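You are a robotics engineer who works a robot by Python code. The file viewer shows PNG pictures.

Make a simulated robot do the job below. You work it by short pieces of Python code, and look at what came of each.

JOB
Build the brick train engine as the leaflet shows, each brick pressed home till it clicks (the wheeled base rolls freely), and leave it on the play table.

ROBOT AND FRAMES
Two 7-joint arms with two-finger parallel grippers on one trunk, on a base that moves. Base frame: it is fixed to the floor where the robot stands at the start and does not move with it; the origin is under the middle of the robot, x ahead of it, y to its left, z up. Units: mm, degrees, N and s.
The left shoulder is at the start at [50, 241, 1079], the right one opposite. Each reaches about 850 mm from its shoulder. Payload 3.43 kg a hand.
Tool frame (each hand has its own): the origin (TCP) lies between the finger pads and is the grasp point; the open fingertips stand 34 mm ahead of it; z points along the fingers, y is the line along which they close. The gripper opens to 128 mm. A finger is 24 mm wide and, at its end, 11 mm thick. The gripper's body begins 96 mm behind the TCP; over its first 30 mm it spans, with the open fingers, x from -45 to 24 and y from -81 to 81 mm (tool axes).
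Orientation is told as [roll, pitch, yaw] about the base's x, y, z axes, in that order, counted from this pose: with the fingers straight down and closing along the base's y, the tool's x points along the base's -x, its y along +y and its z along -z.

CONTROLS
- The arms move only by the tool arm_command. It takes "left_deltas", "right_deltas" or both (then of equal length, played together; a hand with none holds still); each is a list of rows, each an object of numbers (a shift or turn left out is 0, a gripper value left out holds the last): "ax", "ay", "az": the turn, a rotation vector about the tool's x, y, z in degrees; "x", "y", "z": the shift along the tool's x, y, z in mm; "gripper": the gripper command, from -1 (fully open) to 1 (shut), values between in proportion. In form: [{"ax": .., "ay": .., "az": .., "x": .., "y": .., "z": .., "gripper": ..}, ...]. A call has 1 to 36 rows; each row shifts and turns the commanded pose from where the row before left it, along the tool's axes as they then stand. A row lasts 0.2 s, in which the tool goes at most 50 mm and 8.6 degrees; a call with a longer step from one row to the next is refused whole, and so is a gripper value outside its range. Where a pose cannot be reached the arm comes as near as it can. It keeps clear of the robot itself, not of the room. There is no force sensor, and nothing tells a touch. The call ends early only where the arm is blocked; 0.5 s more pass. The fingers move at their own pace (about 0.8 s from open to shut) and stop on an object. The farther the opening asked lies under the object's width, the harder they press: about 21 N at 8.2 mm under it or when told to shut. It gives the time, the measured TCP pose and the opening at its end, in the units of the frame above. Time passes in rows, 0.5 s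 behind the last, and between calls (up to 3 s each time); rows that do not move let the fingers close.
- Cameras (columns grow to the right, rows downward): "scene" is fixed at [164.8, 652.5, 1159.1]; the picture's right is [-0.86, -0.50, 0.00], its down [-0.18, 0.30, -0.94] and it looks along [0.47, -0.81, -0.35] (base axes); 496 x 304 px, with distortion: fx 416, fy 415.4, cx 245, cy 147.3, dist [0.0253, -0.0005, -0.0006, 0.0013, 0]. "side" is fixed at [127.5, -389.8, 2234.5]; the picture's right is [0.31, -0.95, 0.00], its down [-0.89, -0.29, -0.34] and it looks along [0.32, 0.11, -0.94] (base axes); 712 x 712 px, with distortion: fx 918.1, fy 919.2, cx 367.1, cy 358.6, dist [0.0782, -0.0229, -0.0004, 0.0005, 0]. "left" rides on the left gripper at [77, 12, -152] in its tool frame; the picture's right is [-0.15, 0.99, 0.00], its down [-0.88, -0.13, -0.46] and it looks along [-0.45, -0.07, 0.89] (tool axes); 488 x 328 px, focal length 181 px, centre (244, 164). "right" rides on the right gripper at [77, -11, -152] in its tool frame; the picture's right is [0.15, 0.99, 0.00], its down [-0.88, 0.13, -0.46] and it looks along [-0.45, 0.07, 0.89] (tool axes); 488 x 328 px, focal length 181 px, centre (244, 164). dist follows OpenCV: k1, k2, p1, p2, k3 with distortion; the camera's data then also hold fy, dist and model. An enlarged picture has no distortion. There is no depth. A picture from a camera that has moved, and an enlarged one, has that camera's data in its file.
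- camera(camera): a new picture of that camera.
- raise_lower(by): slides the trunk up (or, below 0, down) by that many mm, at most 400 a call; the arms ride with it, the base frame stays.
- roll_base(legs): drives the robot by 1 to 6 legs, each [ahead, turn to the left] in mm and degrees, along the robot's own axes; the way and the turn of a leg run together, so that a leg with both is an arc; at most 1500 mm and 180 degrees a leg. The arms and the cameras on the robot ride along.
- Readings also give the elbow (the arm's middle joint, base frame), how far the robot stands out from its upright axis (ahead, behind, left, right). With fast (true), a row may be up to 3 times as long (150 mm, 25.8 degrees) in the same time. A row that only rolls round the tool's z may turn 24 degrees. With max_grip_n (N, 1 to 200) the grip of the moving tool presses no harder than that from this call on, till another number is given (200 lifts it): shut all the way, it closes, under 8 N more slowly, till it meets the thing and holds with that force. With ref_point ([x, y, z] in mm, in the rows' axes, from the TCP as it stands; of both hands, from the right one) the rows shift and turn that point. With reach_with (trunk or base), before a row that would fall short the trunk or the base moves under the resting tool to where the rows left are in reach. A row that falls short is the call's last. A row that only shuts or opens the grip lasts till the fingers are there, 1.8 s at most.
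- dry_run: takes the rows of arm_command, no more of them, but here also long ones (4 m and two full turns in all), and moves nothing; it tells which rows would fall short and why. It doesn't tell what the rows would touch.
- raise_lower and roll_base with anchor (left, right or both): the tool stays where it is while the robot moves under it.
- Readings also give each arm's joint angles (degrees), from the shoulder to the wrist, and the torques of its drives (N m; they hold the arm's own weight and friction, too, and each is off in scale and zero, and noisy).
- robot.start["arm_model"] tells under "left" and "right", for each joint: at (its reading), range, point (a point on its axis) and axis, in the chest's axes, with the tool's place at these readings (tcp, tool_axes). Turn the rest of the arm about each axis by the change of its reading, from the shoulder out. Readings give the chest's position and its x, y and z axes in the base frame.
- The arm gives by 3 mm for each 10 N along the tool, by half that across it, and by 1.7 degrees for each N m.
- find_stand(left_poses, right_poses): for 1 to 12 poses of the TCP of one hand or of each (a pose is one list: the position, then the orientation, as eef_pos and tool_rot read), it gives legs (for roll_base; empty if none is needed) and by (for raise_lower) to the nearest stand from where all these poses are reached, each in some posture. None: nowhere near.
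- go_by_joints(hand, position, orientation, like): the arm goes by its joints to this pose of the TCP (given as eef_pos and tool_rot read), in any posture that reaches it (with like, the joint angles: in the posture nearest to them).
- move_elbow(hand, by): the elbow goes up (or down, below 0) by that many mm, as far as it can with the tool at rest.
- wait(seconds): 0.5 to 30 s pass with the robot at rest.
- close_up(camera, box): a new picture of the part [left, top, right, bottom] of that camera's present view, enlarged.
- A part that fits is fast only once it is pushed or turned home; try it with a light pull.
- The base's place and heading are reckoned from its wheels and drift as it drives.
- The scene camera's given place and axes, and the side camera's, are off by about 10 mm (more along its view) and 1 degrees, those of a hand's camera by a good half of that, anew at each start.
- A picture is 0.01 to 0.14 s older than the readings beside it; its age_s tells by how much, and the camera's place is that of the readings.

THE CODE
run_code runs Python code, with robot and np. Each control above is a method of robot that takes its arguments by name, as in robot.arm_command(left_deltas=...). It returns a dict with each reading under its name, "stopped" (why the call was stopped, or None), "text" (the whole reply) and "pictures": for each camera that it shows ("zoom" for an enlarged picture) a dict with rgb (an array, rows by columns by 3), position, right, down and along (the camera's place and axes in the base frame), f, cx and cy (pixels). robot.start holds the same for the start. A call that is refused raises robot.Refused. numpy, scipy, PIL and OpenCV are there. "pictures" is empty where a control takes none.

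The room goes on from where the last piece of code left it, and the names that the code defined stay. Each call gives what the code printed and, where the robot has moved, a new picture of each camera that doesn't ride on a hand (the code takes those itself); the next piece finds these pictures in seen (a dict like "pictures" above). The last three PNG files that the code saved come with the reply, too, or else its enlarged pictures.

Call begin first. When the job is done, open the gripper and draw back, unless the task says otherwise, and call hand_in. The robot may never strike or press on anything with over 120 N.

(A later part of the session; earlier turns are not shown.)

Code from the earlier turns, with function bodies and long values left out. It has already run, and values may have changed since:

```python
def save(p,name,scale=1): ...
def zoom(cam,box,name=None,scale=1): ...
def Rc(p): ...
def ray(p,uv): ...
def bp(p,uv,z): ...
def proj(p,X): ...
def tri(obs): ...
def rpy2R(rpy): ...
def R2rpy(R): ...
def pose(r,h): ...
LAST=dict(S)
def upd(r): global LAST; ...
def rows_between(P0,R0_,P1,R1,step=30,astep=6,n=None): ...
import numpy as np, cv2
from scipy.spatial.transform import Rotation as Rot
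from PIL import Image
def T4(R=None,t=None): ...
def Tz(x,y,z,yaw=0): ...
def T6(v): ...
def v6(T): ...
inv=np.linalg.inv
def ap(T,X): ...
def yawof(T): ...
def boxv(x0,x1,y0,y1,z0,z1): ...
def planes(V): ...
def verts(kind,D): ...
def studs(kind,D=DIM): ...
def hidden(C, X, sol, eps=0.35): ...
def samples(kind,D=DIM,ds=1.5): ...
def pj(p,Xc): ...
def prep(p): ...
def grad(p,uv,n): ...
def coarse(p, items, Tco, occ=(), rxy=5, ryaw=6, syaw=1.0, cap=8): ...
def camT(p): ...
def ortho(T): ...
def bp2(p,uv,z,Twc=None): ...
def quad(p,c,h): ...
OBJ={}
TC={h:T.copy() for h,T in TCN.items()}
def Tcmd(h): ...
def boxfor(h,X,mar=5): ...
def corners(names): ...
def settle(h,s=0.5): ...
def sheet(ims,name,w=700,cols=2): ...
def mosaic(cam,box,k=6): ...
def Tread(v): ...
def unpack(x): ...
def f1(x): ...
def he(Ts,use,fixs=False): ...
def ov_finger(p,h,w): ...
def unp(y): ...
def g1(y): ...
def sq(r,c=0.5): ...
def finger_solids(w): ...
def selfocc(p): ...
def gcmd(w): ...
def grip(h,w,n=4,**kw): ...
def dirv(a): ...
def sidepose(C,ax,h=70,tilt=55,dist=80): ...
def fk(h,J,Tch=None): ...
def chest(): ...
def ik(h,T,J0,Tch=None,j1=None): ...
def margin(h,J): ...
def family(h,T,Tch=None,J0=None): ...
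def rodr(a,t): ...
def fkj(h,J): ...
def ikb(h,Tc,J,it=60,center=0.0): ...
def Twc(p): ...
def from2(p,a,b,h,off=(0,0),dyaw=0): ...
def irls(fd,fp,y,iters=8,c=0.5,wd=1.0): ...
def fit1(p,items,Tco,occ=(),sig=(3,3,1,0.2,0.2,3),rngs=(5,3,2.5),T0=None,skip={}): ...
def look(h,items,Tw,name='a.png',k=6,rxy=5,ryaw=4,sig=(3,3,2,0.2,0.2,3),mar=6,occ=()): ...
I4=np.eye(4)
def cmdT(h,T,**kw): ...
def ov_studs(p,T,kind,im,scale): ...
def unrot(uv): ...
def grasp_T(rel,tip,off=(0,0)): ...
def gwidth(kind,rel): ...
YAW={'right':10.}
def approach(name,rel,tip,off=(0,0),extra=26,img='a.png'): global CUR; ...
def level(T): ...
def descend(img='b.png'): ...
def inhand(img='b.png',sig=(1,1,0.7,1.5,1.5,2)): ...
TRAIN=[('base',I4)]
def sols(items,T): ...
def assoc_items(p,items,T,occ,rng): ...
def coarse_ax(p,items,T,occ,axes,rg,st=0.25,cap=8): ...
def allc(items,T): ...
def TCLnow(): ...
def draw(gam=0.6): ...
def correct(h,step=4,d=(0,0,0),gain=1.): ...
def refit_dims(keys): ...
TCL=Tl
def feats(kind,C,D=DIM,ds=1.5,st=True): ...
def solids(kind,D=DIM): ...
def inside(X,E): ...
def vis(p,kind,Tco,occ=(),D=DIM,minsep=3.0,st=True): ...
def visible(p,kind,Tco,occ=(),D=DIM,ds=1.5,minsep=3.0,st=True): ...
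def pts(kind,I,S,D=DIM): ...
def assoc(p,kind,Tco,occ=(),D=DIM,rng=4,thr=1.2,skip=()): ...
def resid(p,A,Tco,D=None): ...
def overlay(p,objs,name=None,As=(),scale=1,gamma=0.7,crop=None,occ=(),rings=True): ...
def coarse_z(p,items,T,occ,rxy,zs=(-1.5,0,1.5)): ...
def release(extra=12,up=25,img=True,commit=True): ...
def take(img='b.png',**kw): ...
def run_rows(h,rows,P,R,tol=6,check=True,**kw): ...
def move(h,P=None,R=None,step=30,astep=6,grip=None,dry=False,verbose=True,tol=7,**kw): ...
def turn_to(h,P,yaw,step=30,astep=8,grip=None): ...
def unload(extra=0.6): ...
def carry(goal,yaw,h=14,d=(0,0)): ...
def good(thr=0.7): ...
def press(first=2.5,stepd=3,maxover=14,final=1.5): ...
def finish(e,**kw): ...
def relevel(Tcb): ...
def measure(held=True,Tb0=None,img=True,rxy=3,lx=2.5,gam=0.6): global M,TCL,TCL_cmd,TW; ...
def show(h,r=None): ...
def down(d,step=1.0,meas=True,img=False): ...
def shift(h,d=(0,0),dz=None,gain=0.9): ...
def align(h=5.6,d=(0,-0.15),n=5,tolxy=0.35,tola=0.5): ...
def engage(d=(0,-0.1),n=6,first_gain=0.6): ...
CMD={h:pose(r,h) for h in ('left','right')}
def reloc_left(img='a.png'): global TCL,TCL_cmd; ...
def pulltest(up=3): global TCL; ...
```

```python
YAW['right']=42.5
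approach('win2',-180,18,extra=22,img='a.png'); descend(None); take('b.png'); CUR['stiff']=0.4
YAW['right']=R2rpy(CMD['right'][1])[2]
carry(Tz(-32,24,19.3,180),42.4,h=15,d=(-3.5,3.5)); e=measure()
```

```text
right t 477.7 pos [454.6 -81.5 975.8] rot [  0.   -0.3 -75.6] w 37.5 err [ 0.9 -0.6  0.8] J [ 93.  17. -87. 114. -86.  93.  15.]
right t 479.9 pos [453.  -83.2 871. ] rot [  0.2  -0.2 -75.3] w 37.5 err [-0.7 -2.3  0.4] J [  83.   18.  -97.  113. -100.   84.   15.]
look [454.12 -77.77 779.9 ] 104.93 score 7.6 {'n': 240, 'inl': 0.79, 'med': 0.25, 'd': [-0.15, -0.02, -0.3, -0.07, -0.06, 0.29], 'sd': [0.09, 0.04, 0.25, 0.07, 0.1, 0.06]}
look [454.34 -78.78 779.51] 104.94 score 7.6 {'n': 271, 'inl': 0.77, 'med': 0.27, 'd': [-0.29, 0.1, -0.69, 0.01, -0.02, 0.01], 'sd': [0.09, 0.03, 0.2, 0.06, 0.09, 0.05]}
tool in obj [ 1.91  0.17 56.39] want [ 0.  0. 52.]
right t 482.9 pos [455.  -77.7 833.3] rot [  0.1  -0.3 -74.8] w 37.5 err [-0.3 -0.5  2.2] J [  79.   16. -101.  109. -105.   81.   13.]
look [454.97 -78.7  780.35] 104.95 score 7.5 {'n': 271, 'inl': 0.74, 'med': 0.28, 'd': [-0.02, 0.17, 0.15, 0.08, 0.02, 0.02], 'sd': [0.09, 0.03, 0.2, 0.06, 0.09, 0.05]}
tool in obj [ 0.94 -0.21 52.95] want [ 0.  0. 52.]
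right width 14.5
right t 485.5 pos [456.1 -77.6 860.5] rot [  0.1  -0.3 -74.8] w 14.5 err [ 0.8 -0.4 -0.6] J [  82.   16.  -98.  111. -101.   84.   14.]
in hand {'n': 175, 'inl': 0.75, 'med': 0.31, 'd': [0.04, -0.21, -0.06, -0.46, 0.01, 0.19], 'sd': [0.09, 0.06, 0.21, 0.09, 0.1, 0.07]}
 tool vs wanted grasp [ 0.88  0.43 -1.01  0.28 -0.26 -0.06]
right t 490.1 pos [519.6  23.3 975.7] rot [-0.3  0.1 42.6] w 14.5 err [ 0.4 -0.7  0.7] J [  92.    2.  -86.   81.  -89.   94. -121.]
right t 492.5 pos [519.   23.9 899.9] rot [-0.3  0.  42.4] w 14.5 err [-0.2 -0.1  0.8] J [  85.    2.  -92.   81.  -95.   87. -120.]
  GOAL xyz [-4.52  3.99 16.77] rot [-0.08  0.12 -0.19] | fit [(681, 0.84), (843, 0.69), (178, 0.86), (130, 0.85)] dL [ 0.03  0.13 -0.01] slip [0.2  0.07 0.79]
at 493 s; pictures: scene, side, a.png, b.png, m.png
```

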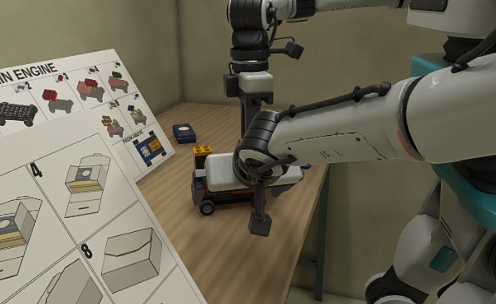

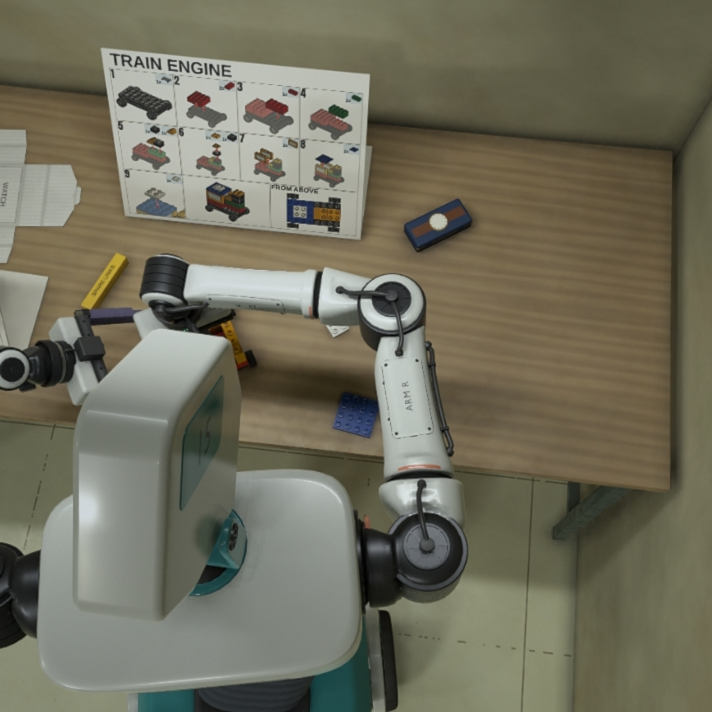

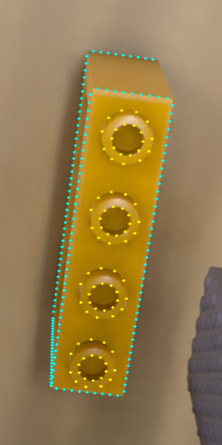

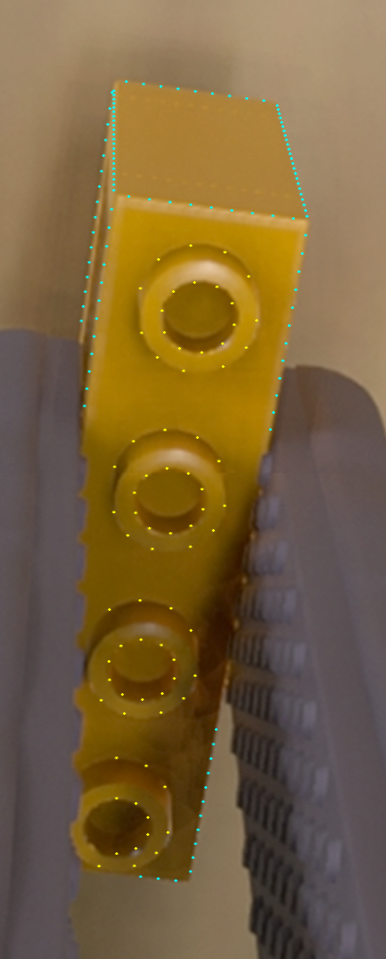

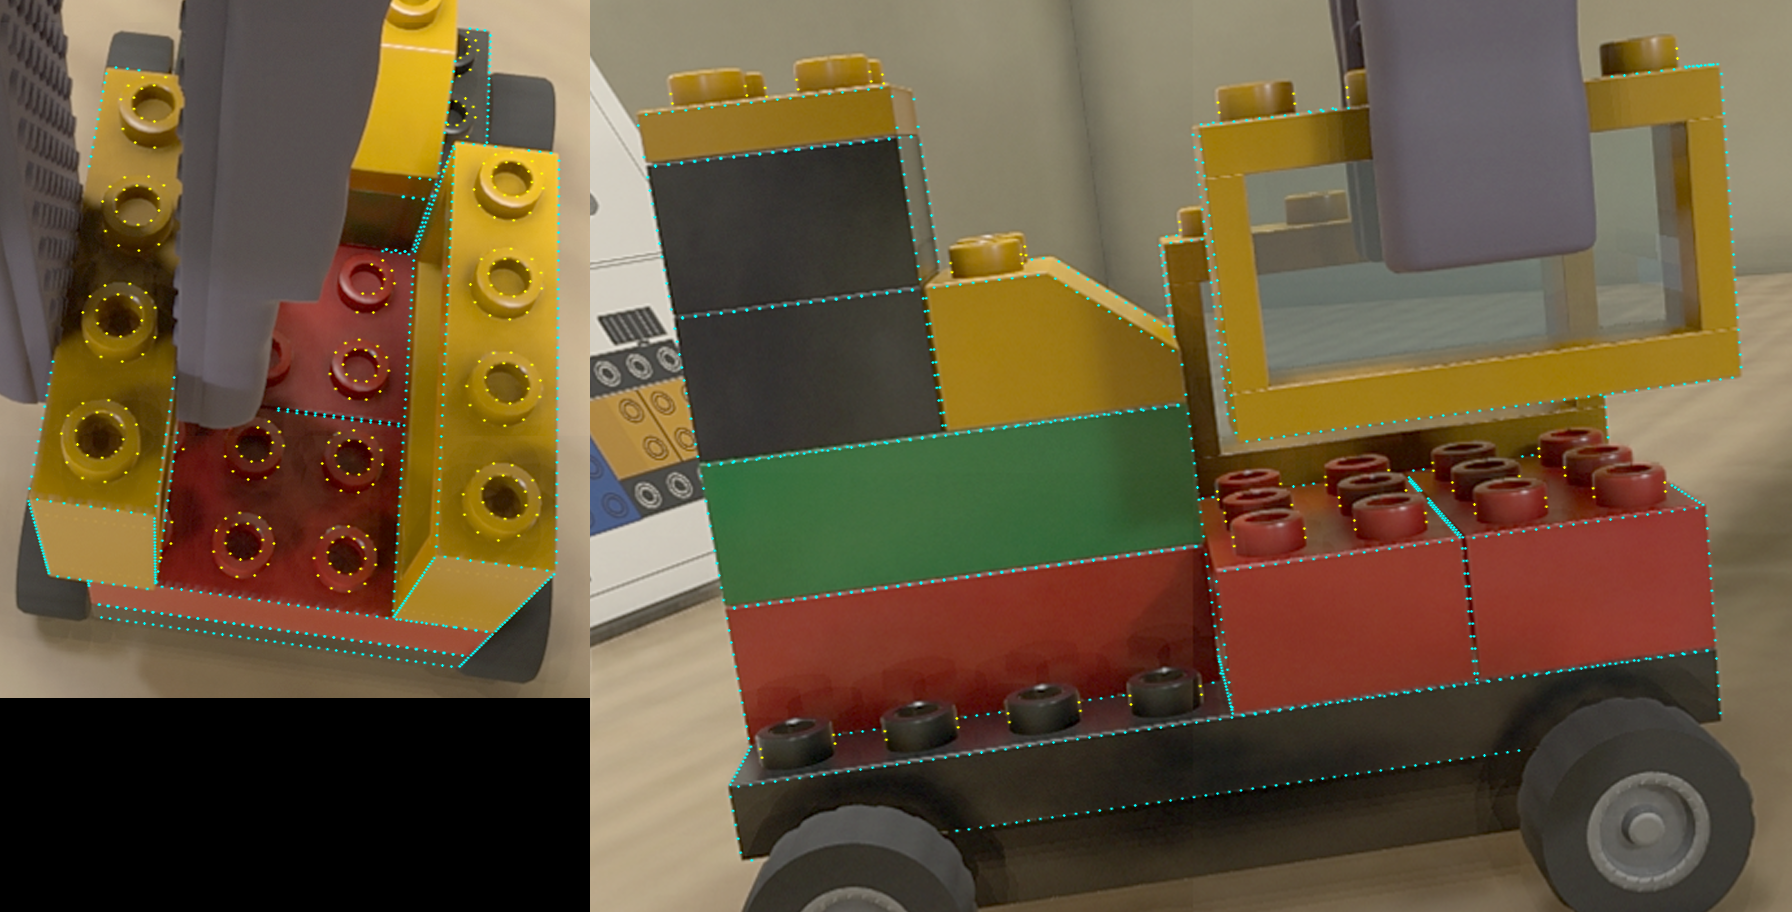

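```python
correct(7.5,d=(-0.8,0.8,0)); e=measure(img=False)
shift(6,d=(-0.2,0.1),gain=0.7); e=measure(img=False)
if engage(d=(0,0),first_gain=0.5) and press(first=2.5,stepd=2.5,final=2.5): unload(1.0); measure(img=False); release(extra=10,up=30)
```

```text
right t 494.1 pos [523.1  24.8 888.8] rot [-0.3  0.  42.4] w 14.5 err [-0.9  0.8 -1. ] J [  84.    2.  -93.   80.  -95.   86. -121.]
  GOAL xyz [-1.16  0.86  6.25] rot [-0.18  0.08 -0.06] | fit [(655, 0.83), (772, 0.68), (177, 0.91), (97, 0.73)] dL [-0.07 -0.    0.02] slip [ 0.01 -0.05 -0.02]
right t 495.8 pos [524.9  24.  891.1] rot [-0.3  0.  42.4] w 14.5 err [ 0.1 -0.1  1.5] J [  84.    2.  -93.   80.  -95.   86. -122.]
  GOAL xyz [ 0.11 -0.8   7.34] rot [-0.13  0.2  -0.03] | fit [(641, 0.84), (787, 0.68), (179, 0.89), (97, 0.72)] dL [ 0.01 -0.03 -0.  ] slip [ 0.07 -0.01 -0.03]
right t 497.9 pos [523.3  23.8 886.5] rot [-0.2 -0.1 42.5] w 14.5 err [-1.2 -0.5  1.3] J [  84.    2.  -93.   80.  -96.   86. -122.]
  GOAL xyz [-0.05 -0.11  3.68] rot [-0.09  0.11 -0.11] | fit [(642, 0.85), (757, 0.6), (179, 0.91), (97, 0.78)] dL [-0.34 -0.23  0.05] slip [-0.03 -0.   -0.01]
ENGAGED
right t 499.3 pos [523.3  23.8 886.2] rot [-0.2 -0.2 42.4] w 14.5 err [-1.2 -0.5  3.5] J [  84.    2.  -93.   80.  -96.   86. -122.]
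  GOAL xyz [-0.04 -0.12  3.35] rot [-0.09  0.04 -0.16] | fit [(644, 0.86), (763, 0.65), (178, 0.91), (97, 0.81)] dL [ 0.26 -0.   -0.09] slip [ 0. -0. -0.]
right t 500.7 pos [524.3  23.7 884.6] rot [-0.3 -0.3 42.4] w 14.5 err [-0.2 -0.6  4.4] J [  84.    2.  -93.   80.  -96.   86. -122.]
  GOAL xyz [-0.02 -0.12  1.93] rot [-0.14 -0.05 -0.19] | fit [(646, 0.83), (751, 0.63), (178, 0.9), (101, 0.79)] dL [ 1.6  -0.07 -0.2 ] slip [-0.02  0.01  0.03]
right t 502.0 pos [523.7  24.9 883.6] rot [-0.2 -0.3 42.4] w 14.5 err [-0.8  0.6  5.9] J [  84.    2.  -93.   80.  -96.   86. -122.]
  GOAL xyz [-0.05 -0.08  0.44] rot [-0.03 -0.02 -0.12] | fit [(651, 0.85), (727, 0.68), (180, 0.88), (101, 0.7)] dL [-0.85  0.01 -0.06] slip [ 0.01 -0.03  0.05]
right t 503.2 pos [525.   24.6 883.4] rot [-0.2 -0.3 42.4] w 14.5 err [0.5 0.3 8.2] J [  84.    2.  -93.   79.  -96.   86. -122.]
  GOAL xyz [-0.04 -0.08  0.43] rot [-0.01 -0.05 -0.11] | fit [(649, 0.86), (728, 0.71), (179, 0.9), (102, 0.75)] dL [ 1.05 -0.03 -0.2 ] slip [-0. -0.  0.]
right t 504.5 pos [525.2  24.9 883.4] rot [-0.2 -0.5 42.4] w 14.5 err [ 0.7  0.6 10.7] J [  84.    2.  -93.   79.  -96.   86. -122.]
  GOAL xyz [-0.04 -0.08  0.43] rot [ 0.01 -0.08 -0.08] | fit [(648, 0.86), (717, 0.71), (179, 0.88), (102, 0.74)] dL [ 0.58  0.03 -0.16] slip [ 0.07 -0.02  0.08]
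right t 505.8 pos [525.1  24.8 882.9] rot [-0.1 -0.6 42.4] w 14.5 err [ 0.6  0.5 12.7] J [  84.    2.  -93.   80.  -96.   85. -122.]
  GOAL xyz [-0.03 -0.08  0.43] rot [-0.03 -0.07 -0.12] | fit [(648, 0.83), (716, 0.7), (179, 0.9), (100, 0.73)] dL [-0.03 -0.02 -0.16] slip [0.08 0.04 0.47]
right t 507.2 pos [525.3  24.2 880.1] rot [-0.1 -0.5 42.6] w 14.5 err [ 0.8 -0.1 12.4] J [  83.    2.  -93.   79.  -96.   85. -122.]
  GOAL xyz [ 0.05 -0.    0.01] rot [ 0.04  0.02 -0.  ] | fit [(647, 0.84), (724, 0.62), (179, 0.93), (99, 0.69)] dL [0.42 0.21 0.09] slip [-0.11 -0.03  2.46]
right t 508.7 pos [525.2  24.7 877.5] rot [ 0.  -0.5 42.6] w 14.7 err [ 0.7  0.4 12.3] J [  83.    2.  -94.   79.  -97.   85. -122.]
HOME
right t 510.7 pos [526.5  25.1 878.6] rot [-0.1 -0.2 42.8] w 14.7 err [2.  0.8 2.1] J [  83.    2.  -94.   80.  -96.   85. -122.]
  GOAL xyz [ 0.09 -0.01 -0.03] rot [-0.02  0.18  0.03] | fit [(647, 0.84), (740, 0.64), (178, 0.93), (101, 0.64)] dL [-1.89  0.28  0.86] slip [-0.06  0.01  2.33]
right width 25.6
right t 513.5 pos [524.4  24.2 907.9] rot [-0.1 -0.2 42.8] w 25.6 err [-0.1 -0.1  1.4] J [  86.    3.  -92.   81.  -94.   88. -122.]
  GOAL xyz [-0.04 -0.02  0.5 ] rot [ 0.04  0.08 -0.11] | fit [(659, 0.82), (742, 0.71), (265, 0.78), (133, 0.65)] dL [-0.   -0.39 -0.27] slip 
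placed win2 10
at 514 s; pictures: scene, side, m.png
```

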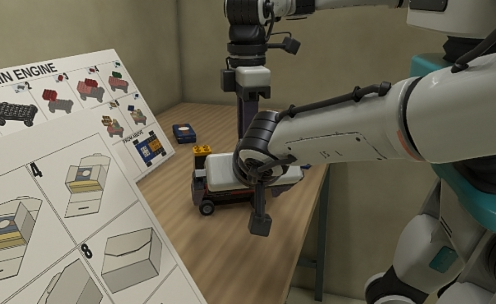

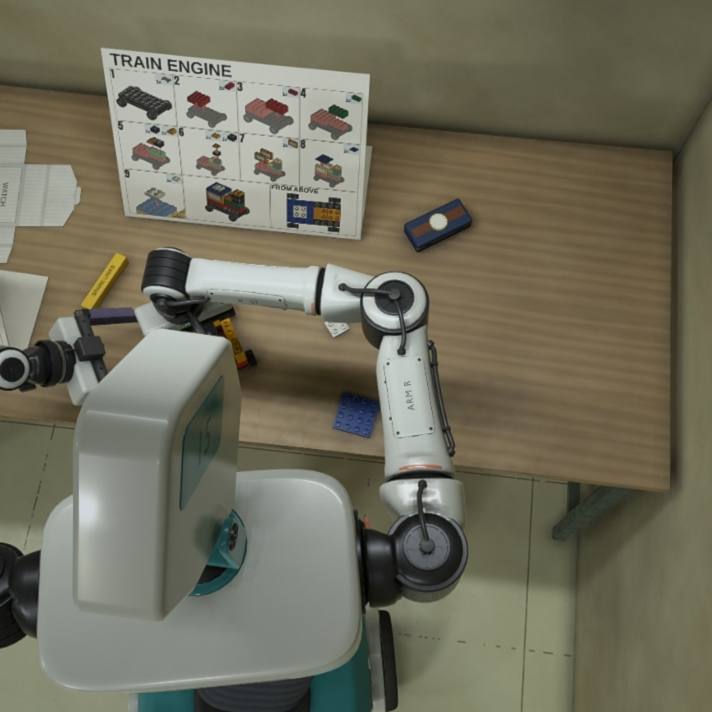

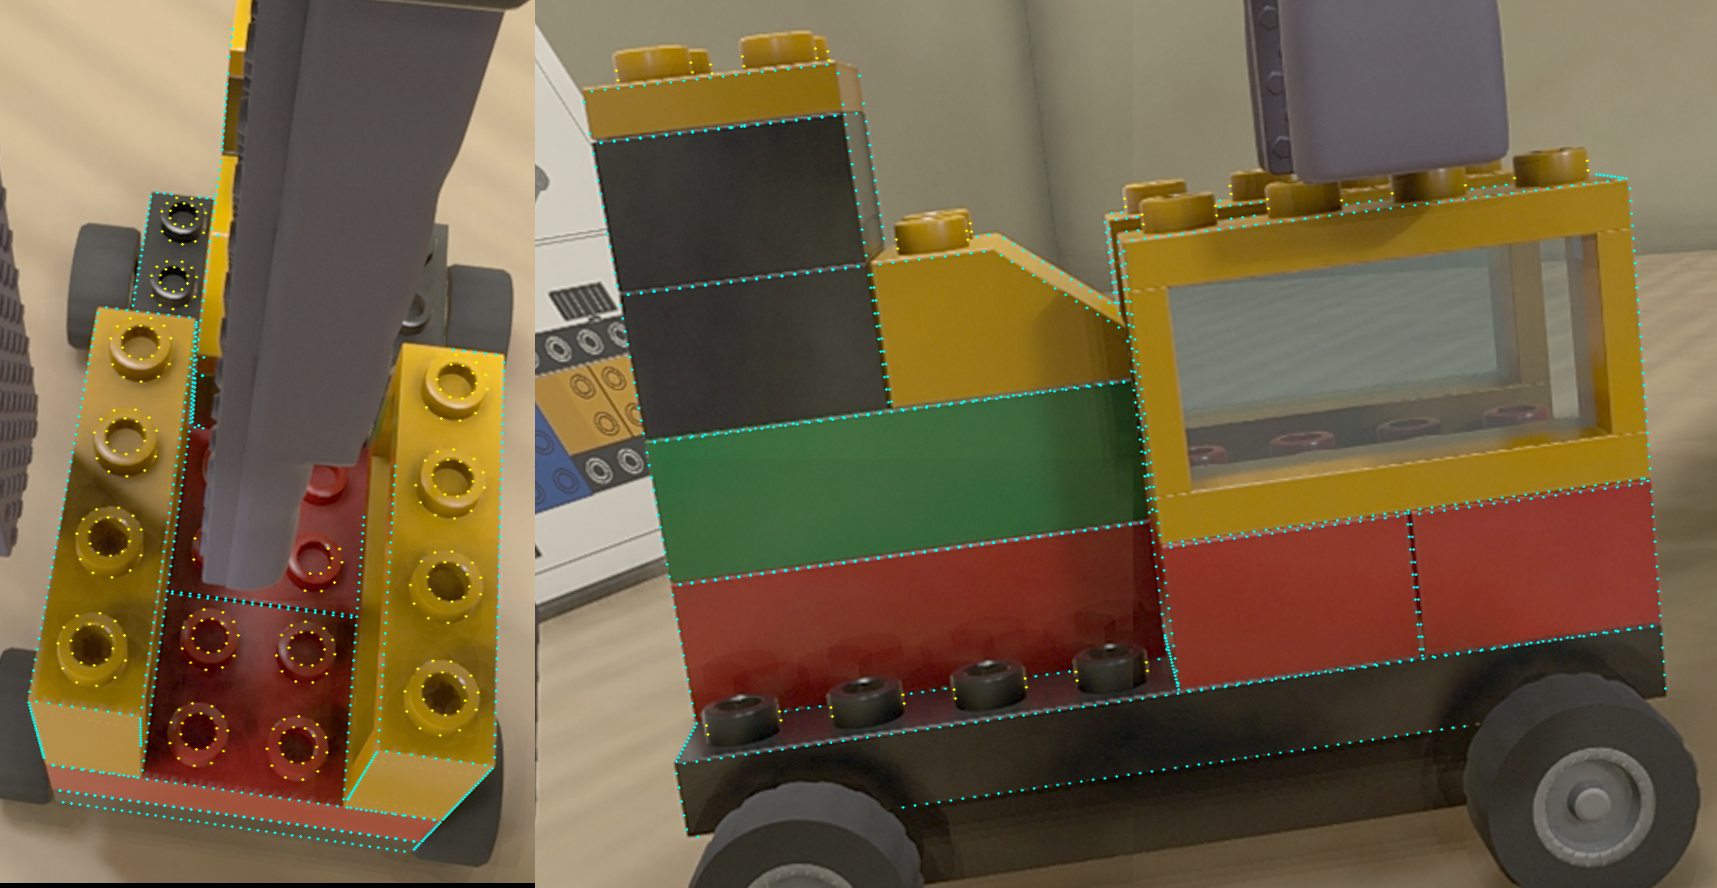

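```python
move('right',CMD['right'][0]+[0,0,25],verbose=False); settle('right',0.5)
Tl=TCLnow(); Tw=T4(pose(LAST,'left')[1],pose(LAST,'left')[0])@TC['left']@Tl; print('train tilt by left reading',np.degrees(Rot.from_matrix(Tw[:3,:3]).as_euler('xyz')),Tw[:3,3],'cam in train',inv(Tl)[:3,3])
uv=pj(dict(f=181.1,cx=244,cy=164),ap(Tl,allc(TRAIN,I4)))
p=mosaic('left',[*(uv.min(0)-5),*(uv.max(0)+5)])
def cropview(p,T,X,name,sc=4,mar=20,gam=0.7):
    uv=pj(p,ap(T,np.array(X,float))); a=np.maximum(uv.min(0)-mar,0).astype(int); b=(uv.max(0)+mar).astype(int)
    im=cv2.resize((255*(p['rgb'][a[1]:b[1],a[0]:b[0]]/255.)**gam).astype(np.uint8),None,fx=sc,fy=sc,interpolation=cv2.INTER_CUBIC)[::-1,::-1]
    if name: Image.fromarray(im).save(name)
    return im
cropview(p,Tl,[[20,32,-3],[-64,32,62],[-64,32,-3],[20,32,62]],'a.png',sc=3);
```

```text
train tilt by left reading [-0.54 -0.06 42.55] [565.27  28.74 812.12] cam in train [  8.74 272.05  76.4 ]
at 515 s; pictures: scene, side, a.png
```

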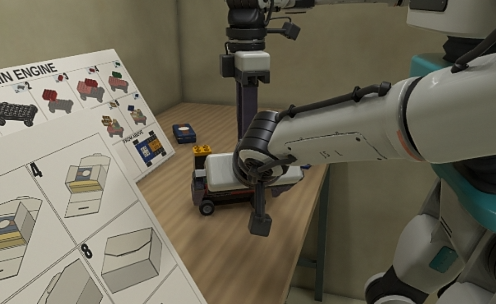

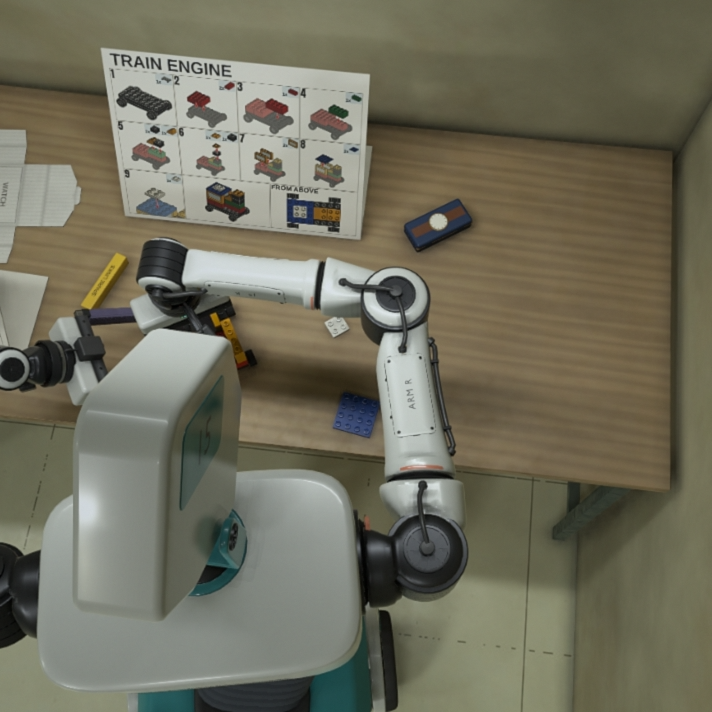

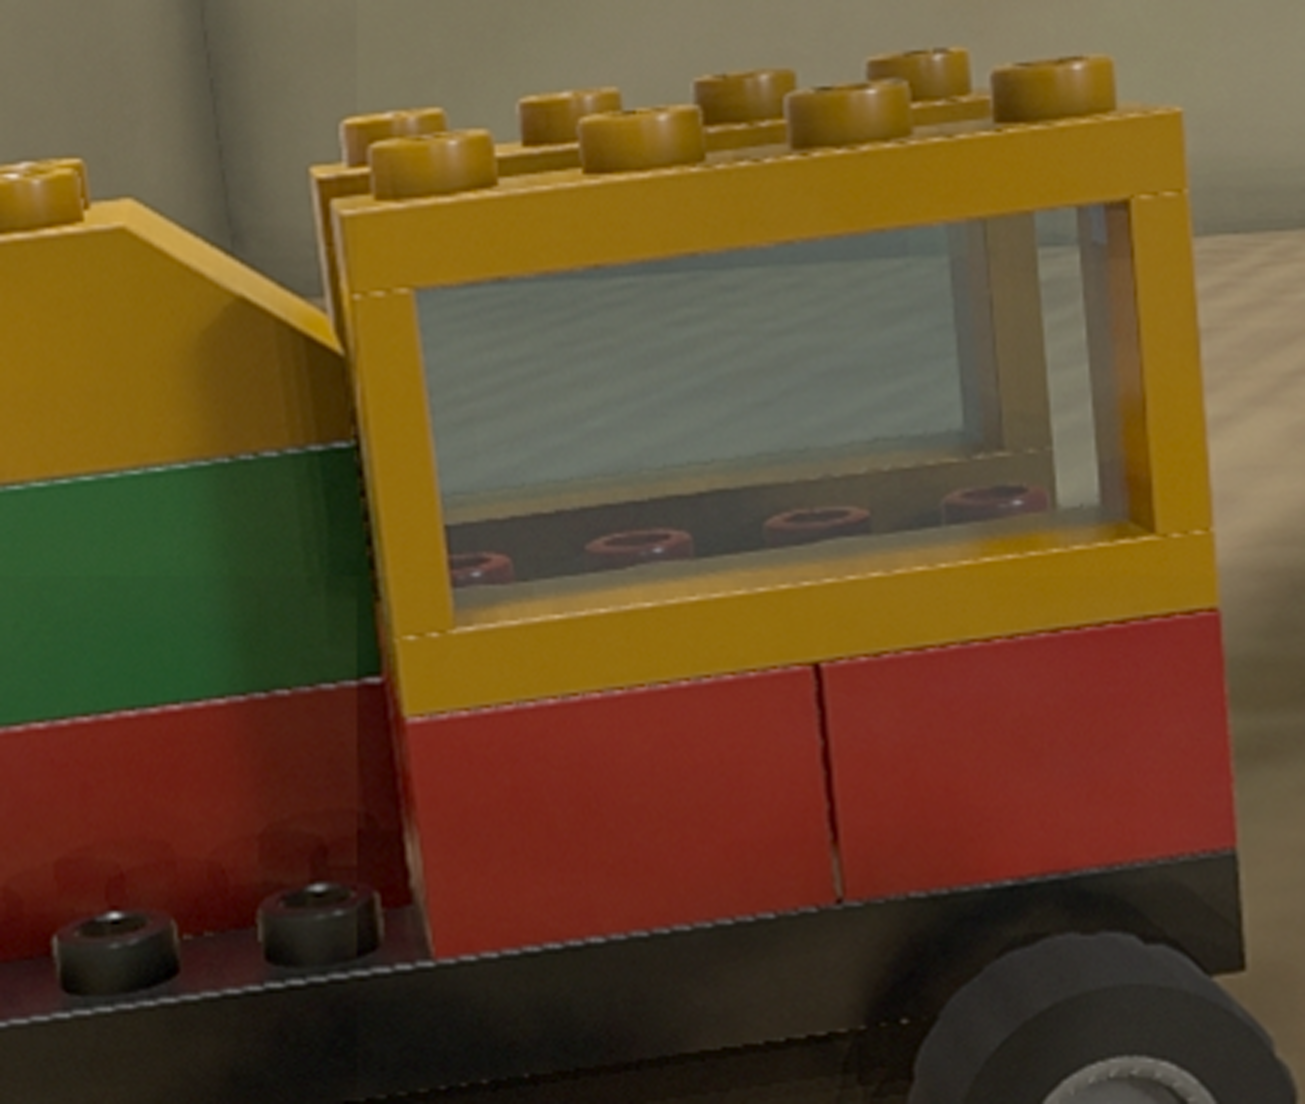

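```python
TCL=TCL@T6([0,0,0,0.5,0,0]); reloc_left('b.png')
YAW['right']=42.8
approach('blue',0,1.8,extra=22,img=None); descend(None); print(inv(TC['right']@CUR['Tf'])[:3,3])
if inv(TC['right']@CUR['Tf'])[2,3]>36.4:
    move('right',CMD['right'][0]-[0,0,inv(TC['right']@CUR['Tf'])[2,3]-35.6],verbose=False); settle('right',0.5)
    p,Tf,Tn=look('right',[('p44',I4)],OBJ['blue'][1],name=None,sig=(3,3,0.7,0.15,0.15,3),rxy=2.5,ryaw=2); CUR['Tf']=Tf; print(inv(TC['right']@Tf)[:3,3])
take('a.png'); CUR['stiff']=0.3
YAW['right']=R2rpy(CMD['right'][1])[2]
carry(Tz(-32,0,57.75,0),42.5,h=14,d=(-1,0)); e=measure()
```

```text
[-0. -0. -0.] {'n': 874, 'inl': 0.66, 'med': 0.57, 'd': [-0.0, 0.31, 0.39, -0.7, -0.06, -0.1], 'sd': [0.03, 0.09, 0.03, 0.07, 0.02, 0.09]}
right t 517.8 pos [ 519.6 -236.   973.1] rot [ 0.  -0.1  0.7] w 85.3 err [ 1.  -2.1 -1.9] J [ 90.  52. -84. 130. -86.  95. -79.]
right t 520.3 pos [ 518.2 -234.1  838.4] rot [0.1 0.  0.7] w 85.3 err [-0.4 -0.2 -0.2] J [  72.   50.  -95.  126. -110.   82.  -80.]
look [ 520.2  -231.59  779.61] 1.91 score 7.2 {'n': 532, 'inl': 0.85, 'med': 0.31, 'd': [0.01, -0.08, -0.59, 0.01, 0.15, 0.22], 'sd': [0.05, 0.03, 0.13, 0.12, 0.1, 0.05]}
look [ 519.36 -233.49  779.12] 2.04 score 7.1 {'n': 529, 'inl': 0.81, 'med': 0.34, 'd': [0.2, -0.07, -1.08, 0.06, 0.2, 0.13], 'sd': [0.05, 0.02, 0.11, 0.11, 0.1, 0.05]}
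tool in obj [ 0.51  0.32 40.58] want [ 0.   0.  35.8]
right t 522.9 pos [ 520.4 -234.3  815.5] rot [0.  0.  2.4] w 85.3 err [ 0.2 -2.6  0.7] J [  71.   50.  -96.  124. -112.   80.  -82.]
look [ 519.38 -233.75  778.65] 2.15 score 7.1 {'n': 527, 'inl': 0.83, 'med': 0.35, 'd': [0.55, 0.02, -1.55, 0.03, 0.22, 0.24], 'sd': [0.05, 0.02, 0.11, 0.11, 0.09, 0.05]}
tool in obj [ 0.86 -0.56 36.86] want [ 0.   0.  35.8]
[ 0.86 -0.56 36.86]
look [ 520.58 -230.92  780.39] 2.14 score 7.3 {'n': 531, 'inl': 0.82, 'med': 0.33, 'd': [-0.25, 0.01, 0.19, 0.03, 0.21, 0.23], 'sd': [0.05, 0.02, 0.11, 0.11, 0.09, 0.04]}
[ 0.88 -0.5  35.41]
right width 62.9
right t 526.8 pos [ 522.5 -234.2  844.4] rot [0.  0.  2.4] w 62.9 err [ 2.3 -2.5  0.8] J [  74.   50.  -94.  126. -108.   83.  -82.]
in hand {'n': 492, 'inl': 0.84, 'med': 0.31, 'd': [0.03, -0.73, 0.06, -0.06, 0.09, -0.01], 'sd': [0.05, 0.03, 0.12, 0.15, 0.11, 0.05]}
 tool vs wanted grasp [-0.79  0.19  0.44 -0.03 -0.3  -0.27]
right t 530.5 pos [541.    8.1 980. ] rot [-0.1 -0.1 42.8] w 62.9 err [-0.4  0.5  5. ] J [  90.    6.  -84.   82.  -90.   96. -123.]
right t 532.6 pos [541.1   7.3 921.6] rot [ 0.  -0.1 42.6] w 62.9 err [-0.3 -0.3  2.7] J [  85.    6.  -88.   83.  -95.   90. -123.]
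  GOAL xyz [-1.97  0.76 17.07] rot [-0.11  0.04 -0.13] | fit [(632, 0.78), (870, 0.7), (491, 0.92), (68, 0.6)] dL [-0.07 -0.06 -0.22] slip [-0.22 -0.09  0.67]
at 533 s; pictures: scene, side, b.png, a.png, m.png
```

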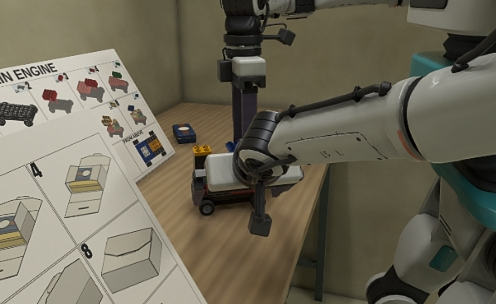

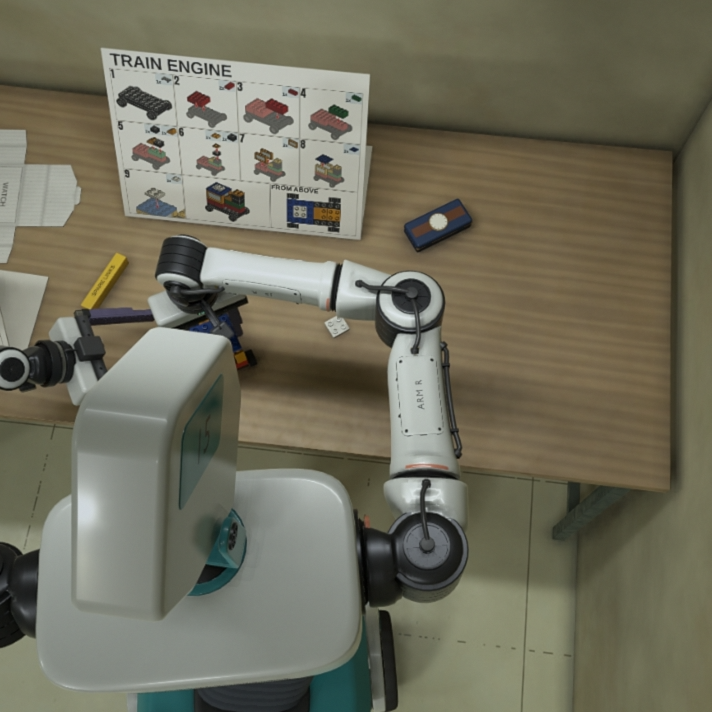

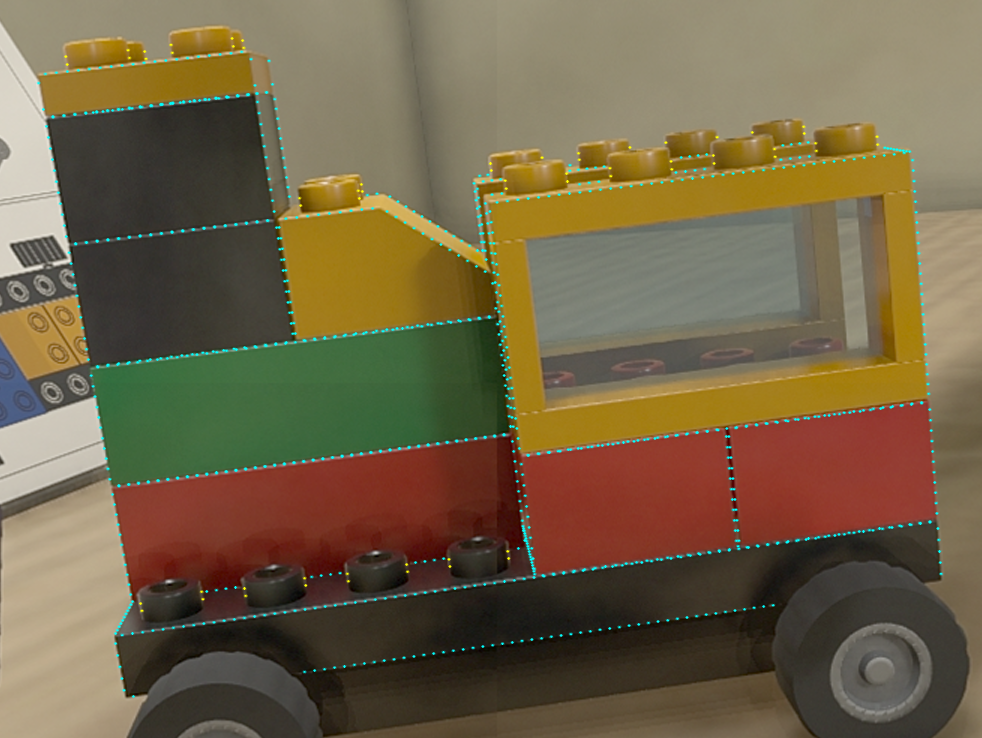

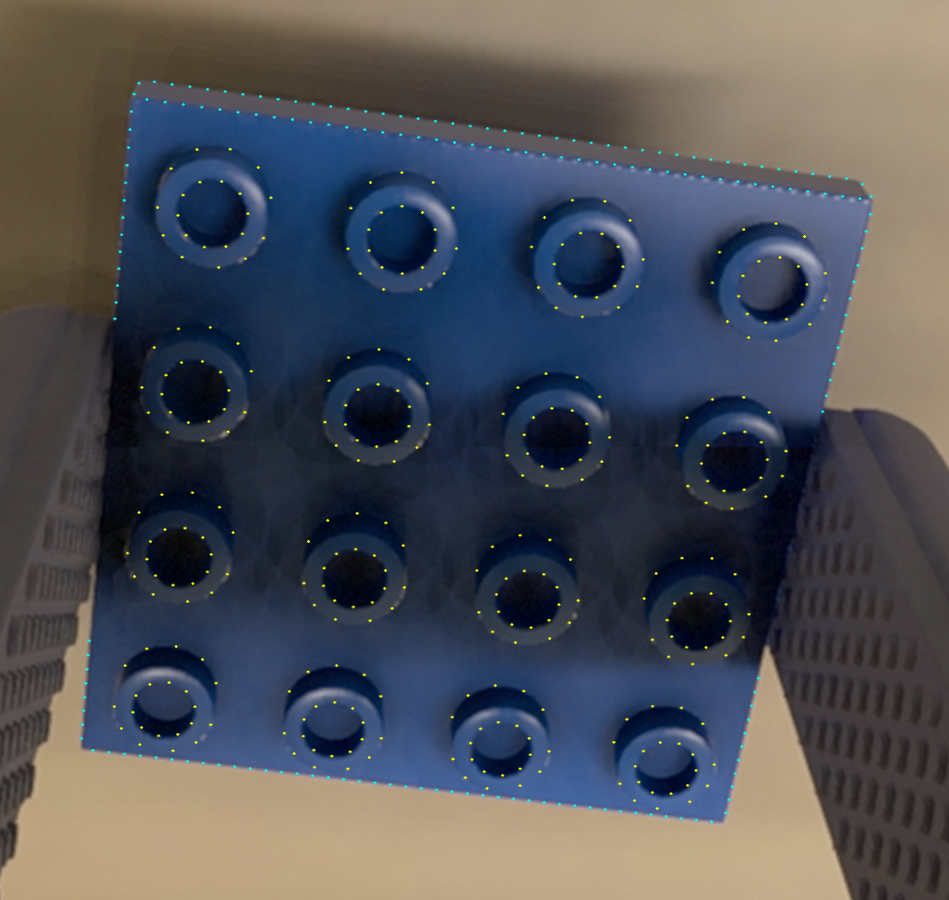

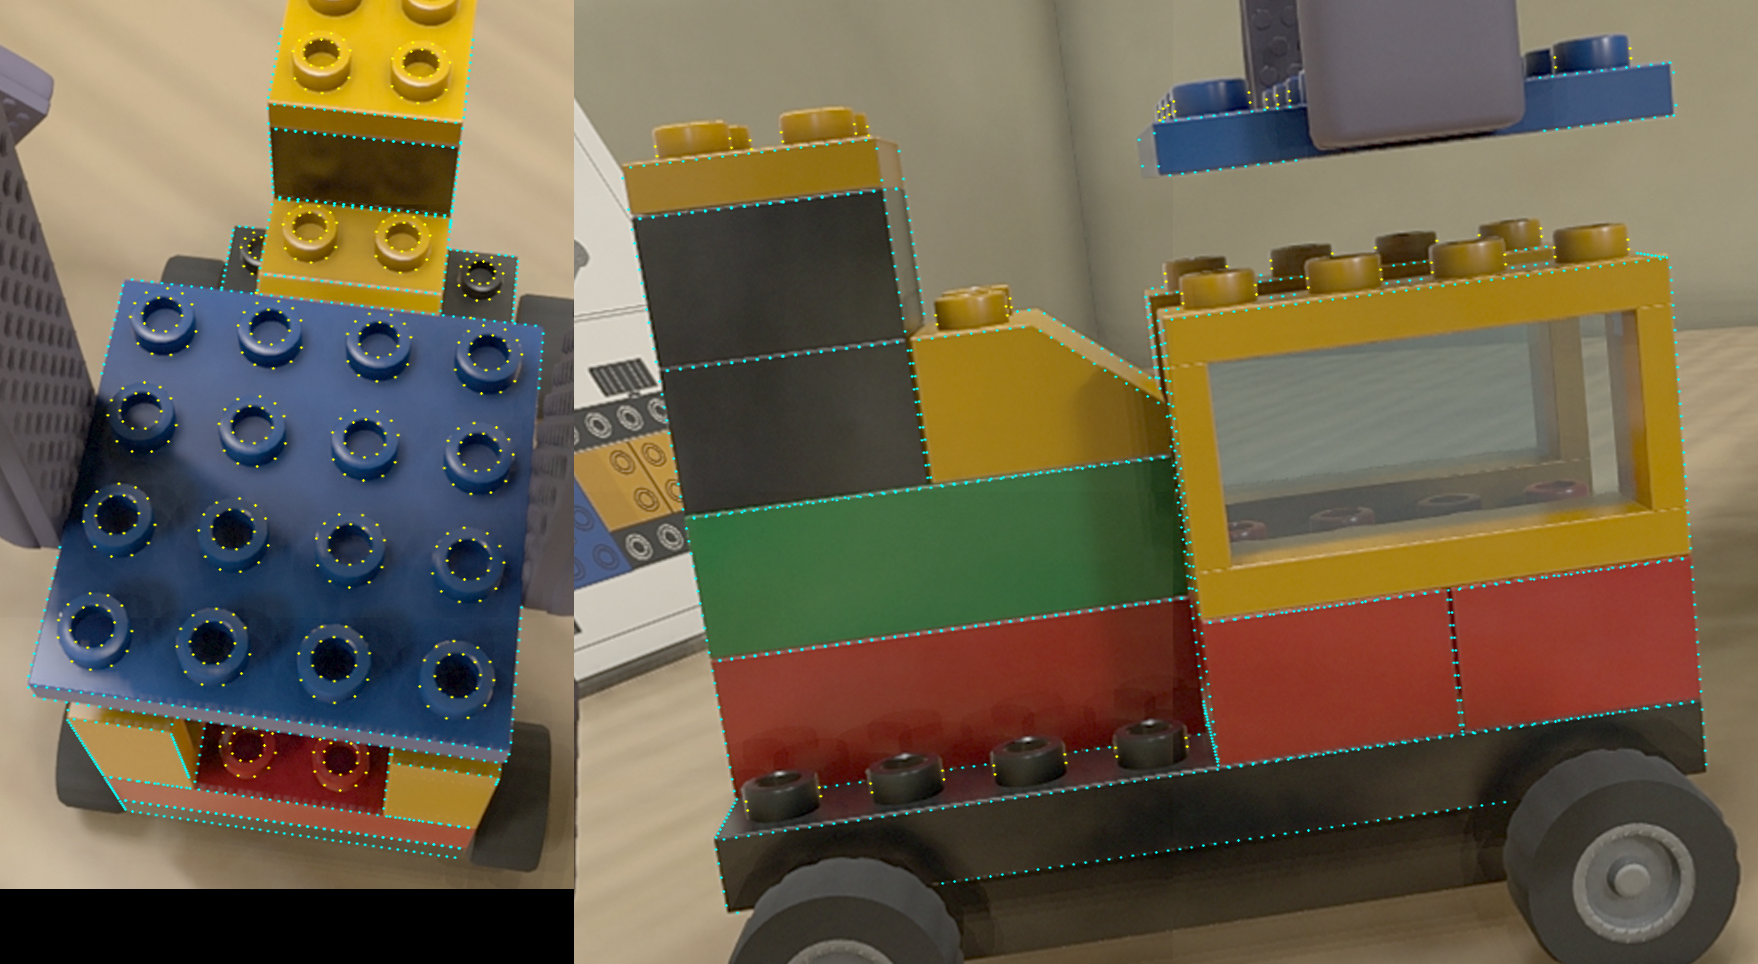

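```python
CMD['right']=(CMD['right'][0]+[0,0,1.5],CMD['right'][1])
correct(7.5,d=(0,0,0)); e=measure(img=False)
def press(first=2.5,stepd=3,maxover=14,final=1.5,home=0.4):
    e=down(first)
    while True:
        over=LAST['right_eef_pos'][2]-CMD['right'][0][2]
        if max(abs(e[:2]))>0.7 or max(abs(e[3:]))>2: print('OFF'); draw(); return False
        if e[2]<home: break
        if over+stepd>maxover+1.5: print('force limit'); draw(); return False
        z=e[2]; e=down(stepd)
    if final: down(final,meas=False)
    print('HOME'); draw(); return True
ok=engage(d=(0,0),first_gain=0.6) and press(first=2.5,stepd=2.5,final=0,home=0.7,maxover=12)
```

```text
right t 534.1 pos [542.7   6.5 912.2] rot [ 0.  -0.2 43.2] w 62.9 err [-0.7 -1.7  1.4] J [  84.    6.  -89.   82.  -96.   89. -124.]
  GOAL xyz [-1.27 -0.22  7.65] rot [-0.13 -0.01  0.4 ] | fit [(586, 0.83), (889, 0.7), (493, 0.91), (67, 0.66)] dL [-0.04  0.02 -0.01] slip [-0.02 -0.01  0.07]
right t 536.3 pos [543.6   8.6 908.4] rot [ 0.  -0.1 43.2] w 62.9 err [-0.2 -0.3  2.2] J [  84.    6.  -89.   82.  -96.   89. -125.]
  GOAL xyz [ 0.65 -0.26  4.48] rot [-0.21  0.07  0.41] | fit [(584, 0.82), (856, 0.68), (492, 0.92), (66, 0.67)] dL [-0.03 -0.19 -0.03] slip [ 0.01  0.   -0.02]
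right t 538.3 pos [543.3   8.2 908. ] rot [ 0.1 -0.1 43. ] w 62.9 err [-0.2 -0.5  1.8] J [  84.    6.  -89.   82.  -96.   89. -124.]
  GOAL xyz [-0.23 -0.14  4.05] rot [-0.13  0.01 -0.05] | fit [(624, 0.81), (876, 0.68), (493, 0.93), (67, 0.61)] dL [0.26 0.   0.01] slip [ 0.   -0.01 -0.02]
ENGAGED
right t 539.5 pos [543.1   7.5 907.7] rot [ 0.1 -0.2 43.2] w 62.9 err [-0.4 -1.2  4. ] J [  84.    6.  -89.   82.  -96.   89. -125.]
  GOAL xyz [-0.22 -0.12  3.67] rot [-0.04 -0.11 -0.03] | fit [(616, 0.81), (862, 0.68), (493, 0.92), (67, 0.64)] dL [ 0.91 -0.05 -0.09] slip [-0.02  0.01  0.02]
right t 541.0 pos [542.    7.9 908. ] rot [ 0.1 -0.3 43.2] w 62.9 err [-1.5 -0.8  6.8] J [  84.    6.  -89.   82.  -96.   89. -124.]
  GOAL xyz [-0.22 -0.11  3.44] rot [-0.07 -0.18 -0.05] | fit [(587, 0.83), (865, 0.73), (492, 0.91), (68, 0.62)] dL [-0.66  0.02 -0.21] slip [ 0. -0. -0.]
right t 542.5 pos [543.2   8.7 907.1] rot [ 0.1 -0.4 43.2] w 62.9 err [-0.3 -0.   8.4] J [  84.    6.  -89.   82.  -96.   89. -125.]
  GOAL xyz [-0.16 -0.09  3.14] rot [-0.12 -0.32 -0.08] | fit [(624, 0.8), (859, 0.74), (492, 0.93), (68, 0.56)] dL [ 1.49 -0.02 -0.21] slip [ 0.05  0.01 -0.11]
right t 543.6 pos [544.5   8.3 907.8] rot [ 0.1 -0.5 43.1] w 62.9 err [ 1.  -0.4 11.6] J [  84.    6.  -90.   81.  -96.   89. -125.]
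  GOAL xyz [-0.2  -0.1   3.04] rot [-0.1  -0.35 -0.06] | fit [(612, 0.8), (852, 0.72), (495, 0.93), (68, 0.66)] dL [ 1.1   0.01 -0.13] slip [-0.04 -0.02  0.09]
force limit
at 544 s; pictures: scene, side, m.png
```

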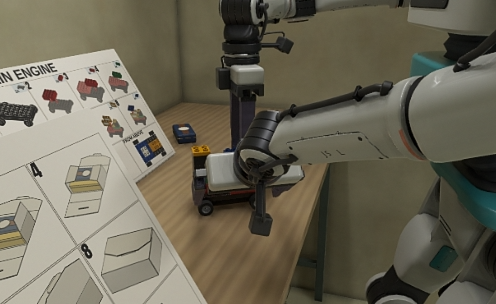

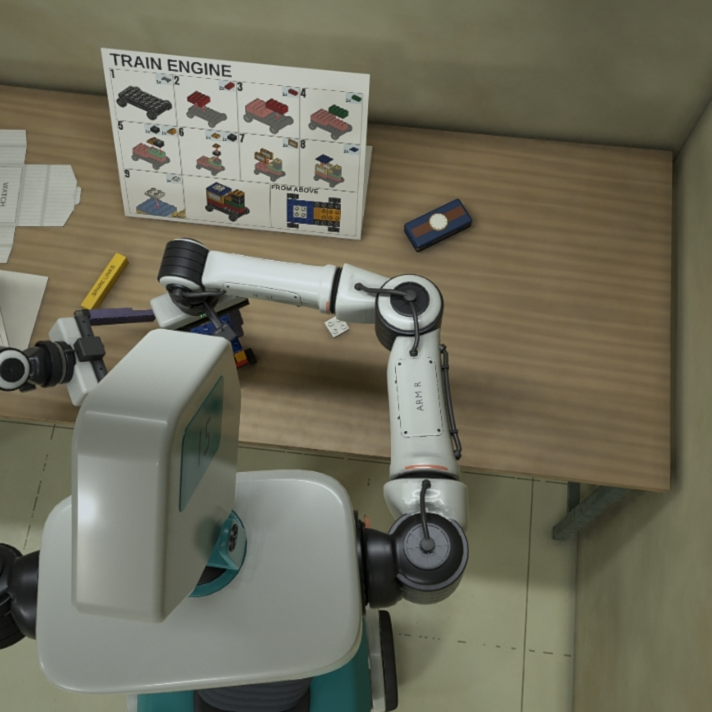

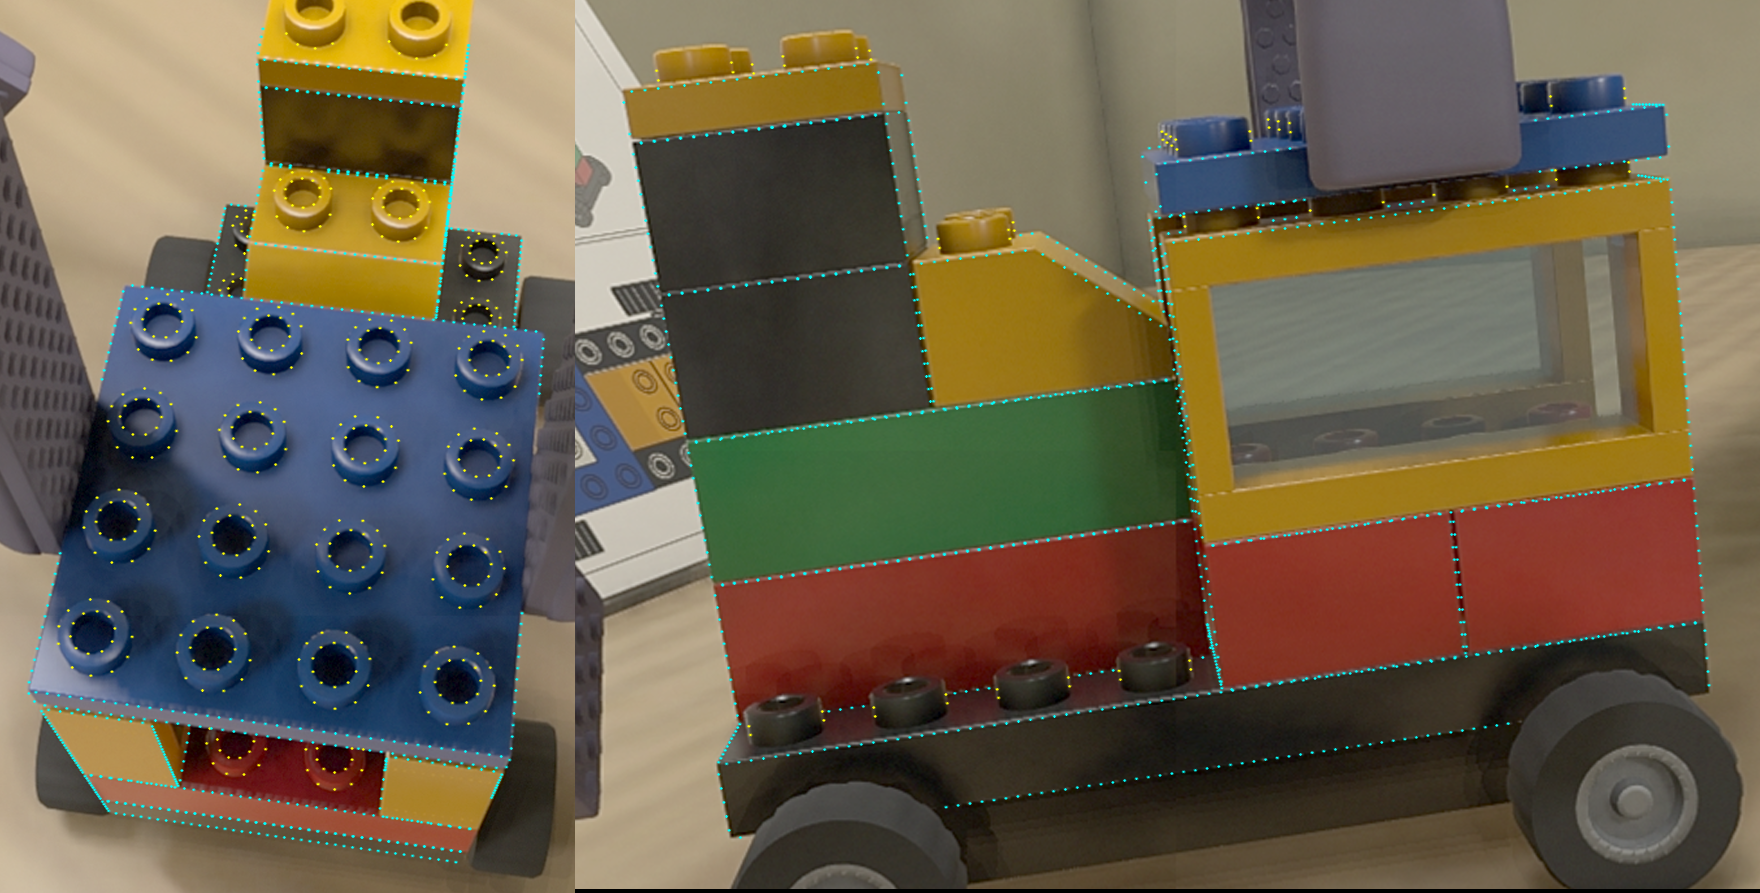

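```python
for i in range(4):
    e=down(1.5)
    if e[2]<0.7: break
draw()
```

```text
right t 544.9 pos [543.5   9.8 904.4] rot [ 0.1 -0.4 43.1] w 62.9 err [-0.   1.1  9.7] J [  84.    6.  -90.   81.  -96.   88. -125.]
  GOAL xyz [-0.14 -0.09  0.49] rot [-0.1  -0.3  -0.06] | fit [(610, 0.81), (791, 0.74), (492, 0.92), (69, 0.88)] dL [-0.26 -0.05 -0.12] slip [ 0.06  0.01 -0.09]
at 545 s; pictures: scene, side, m.png
```

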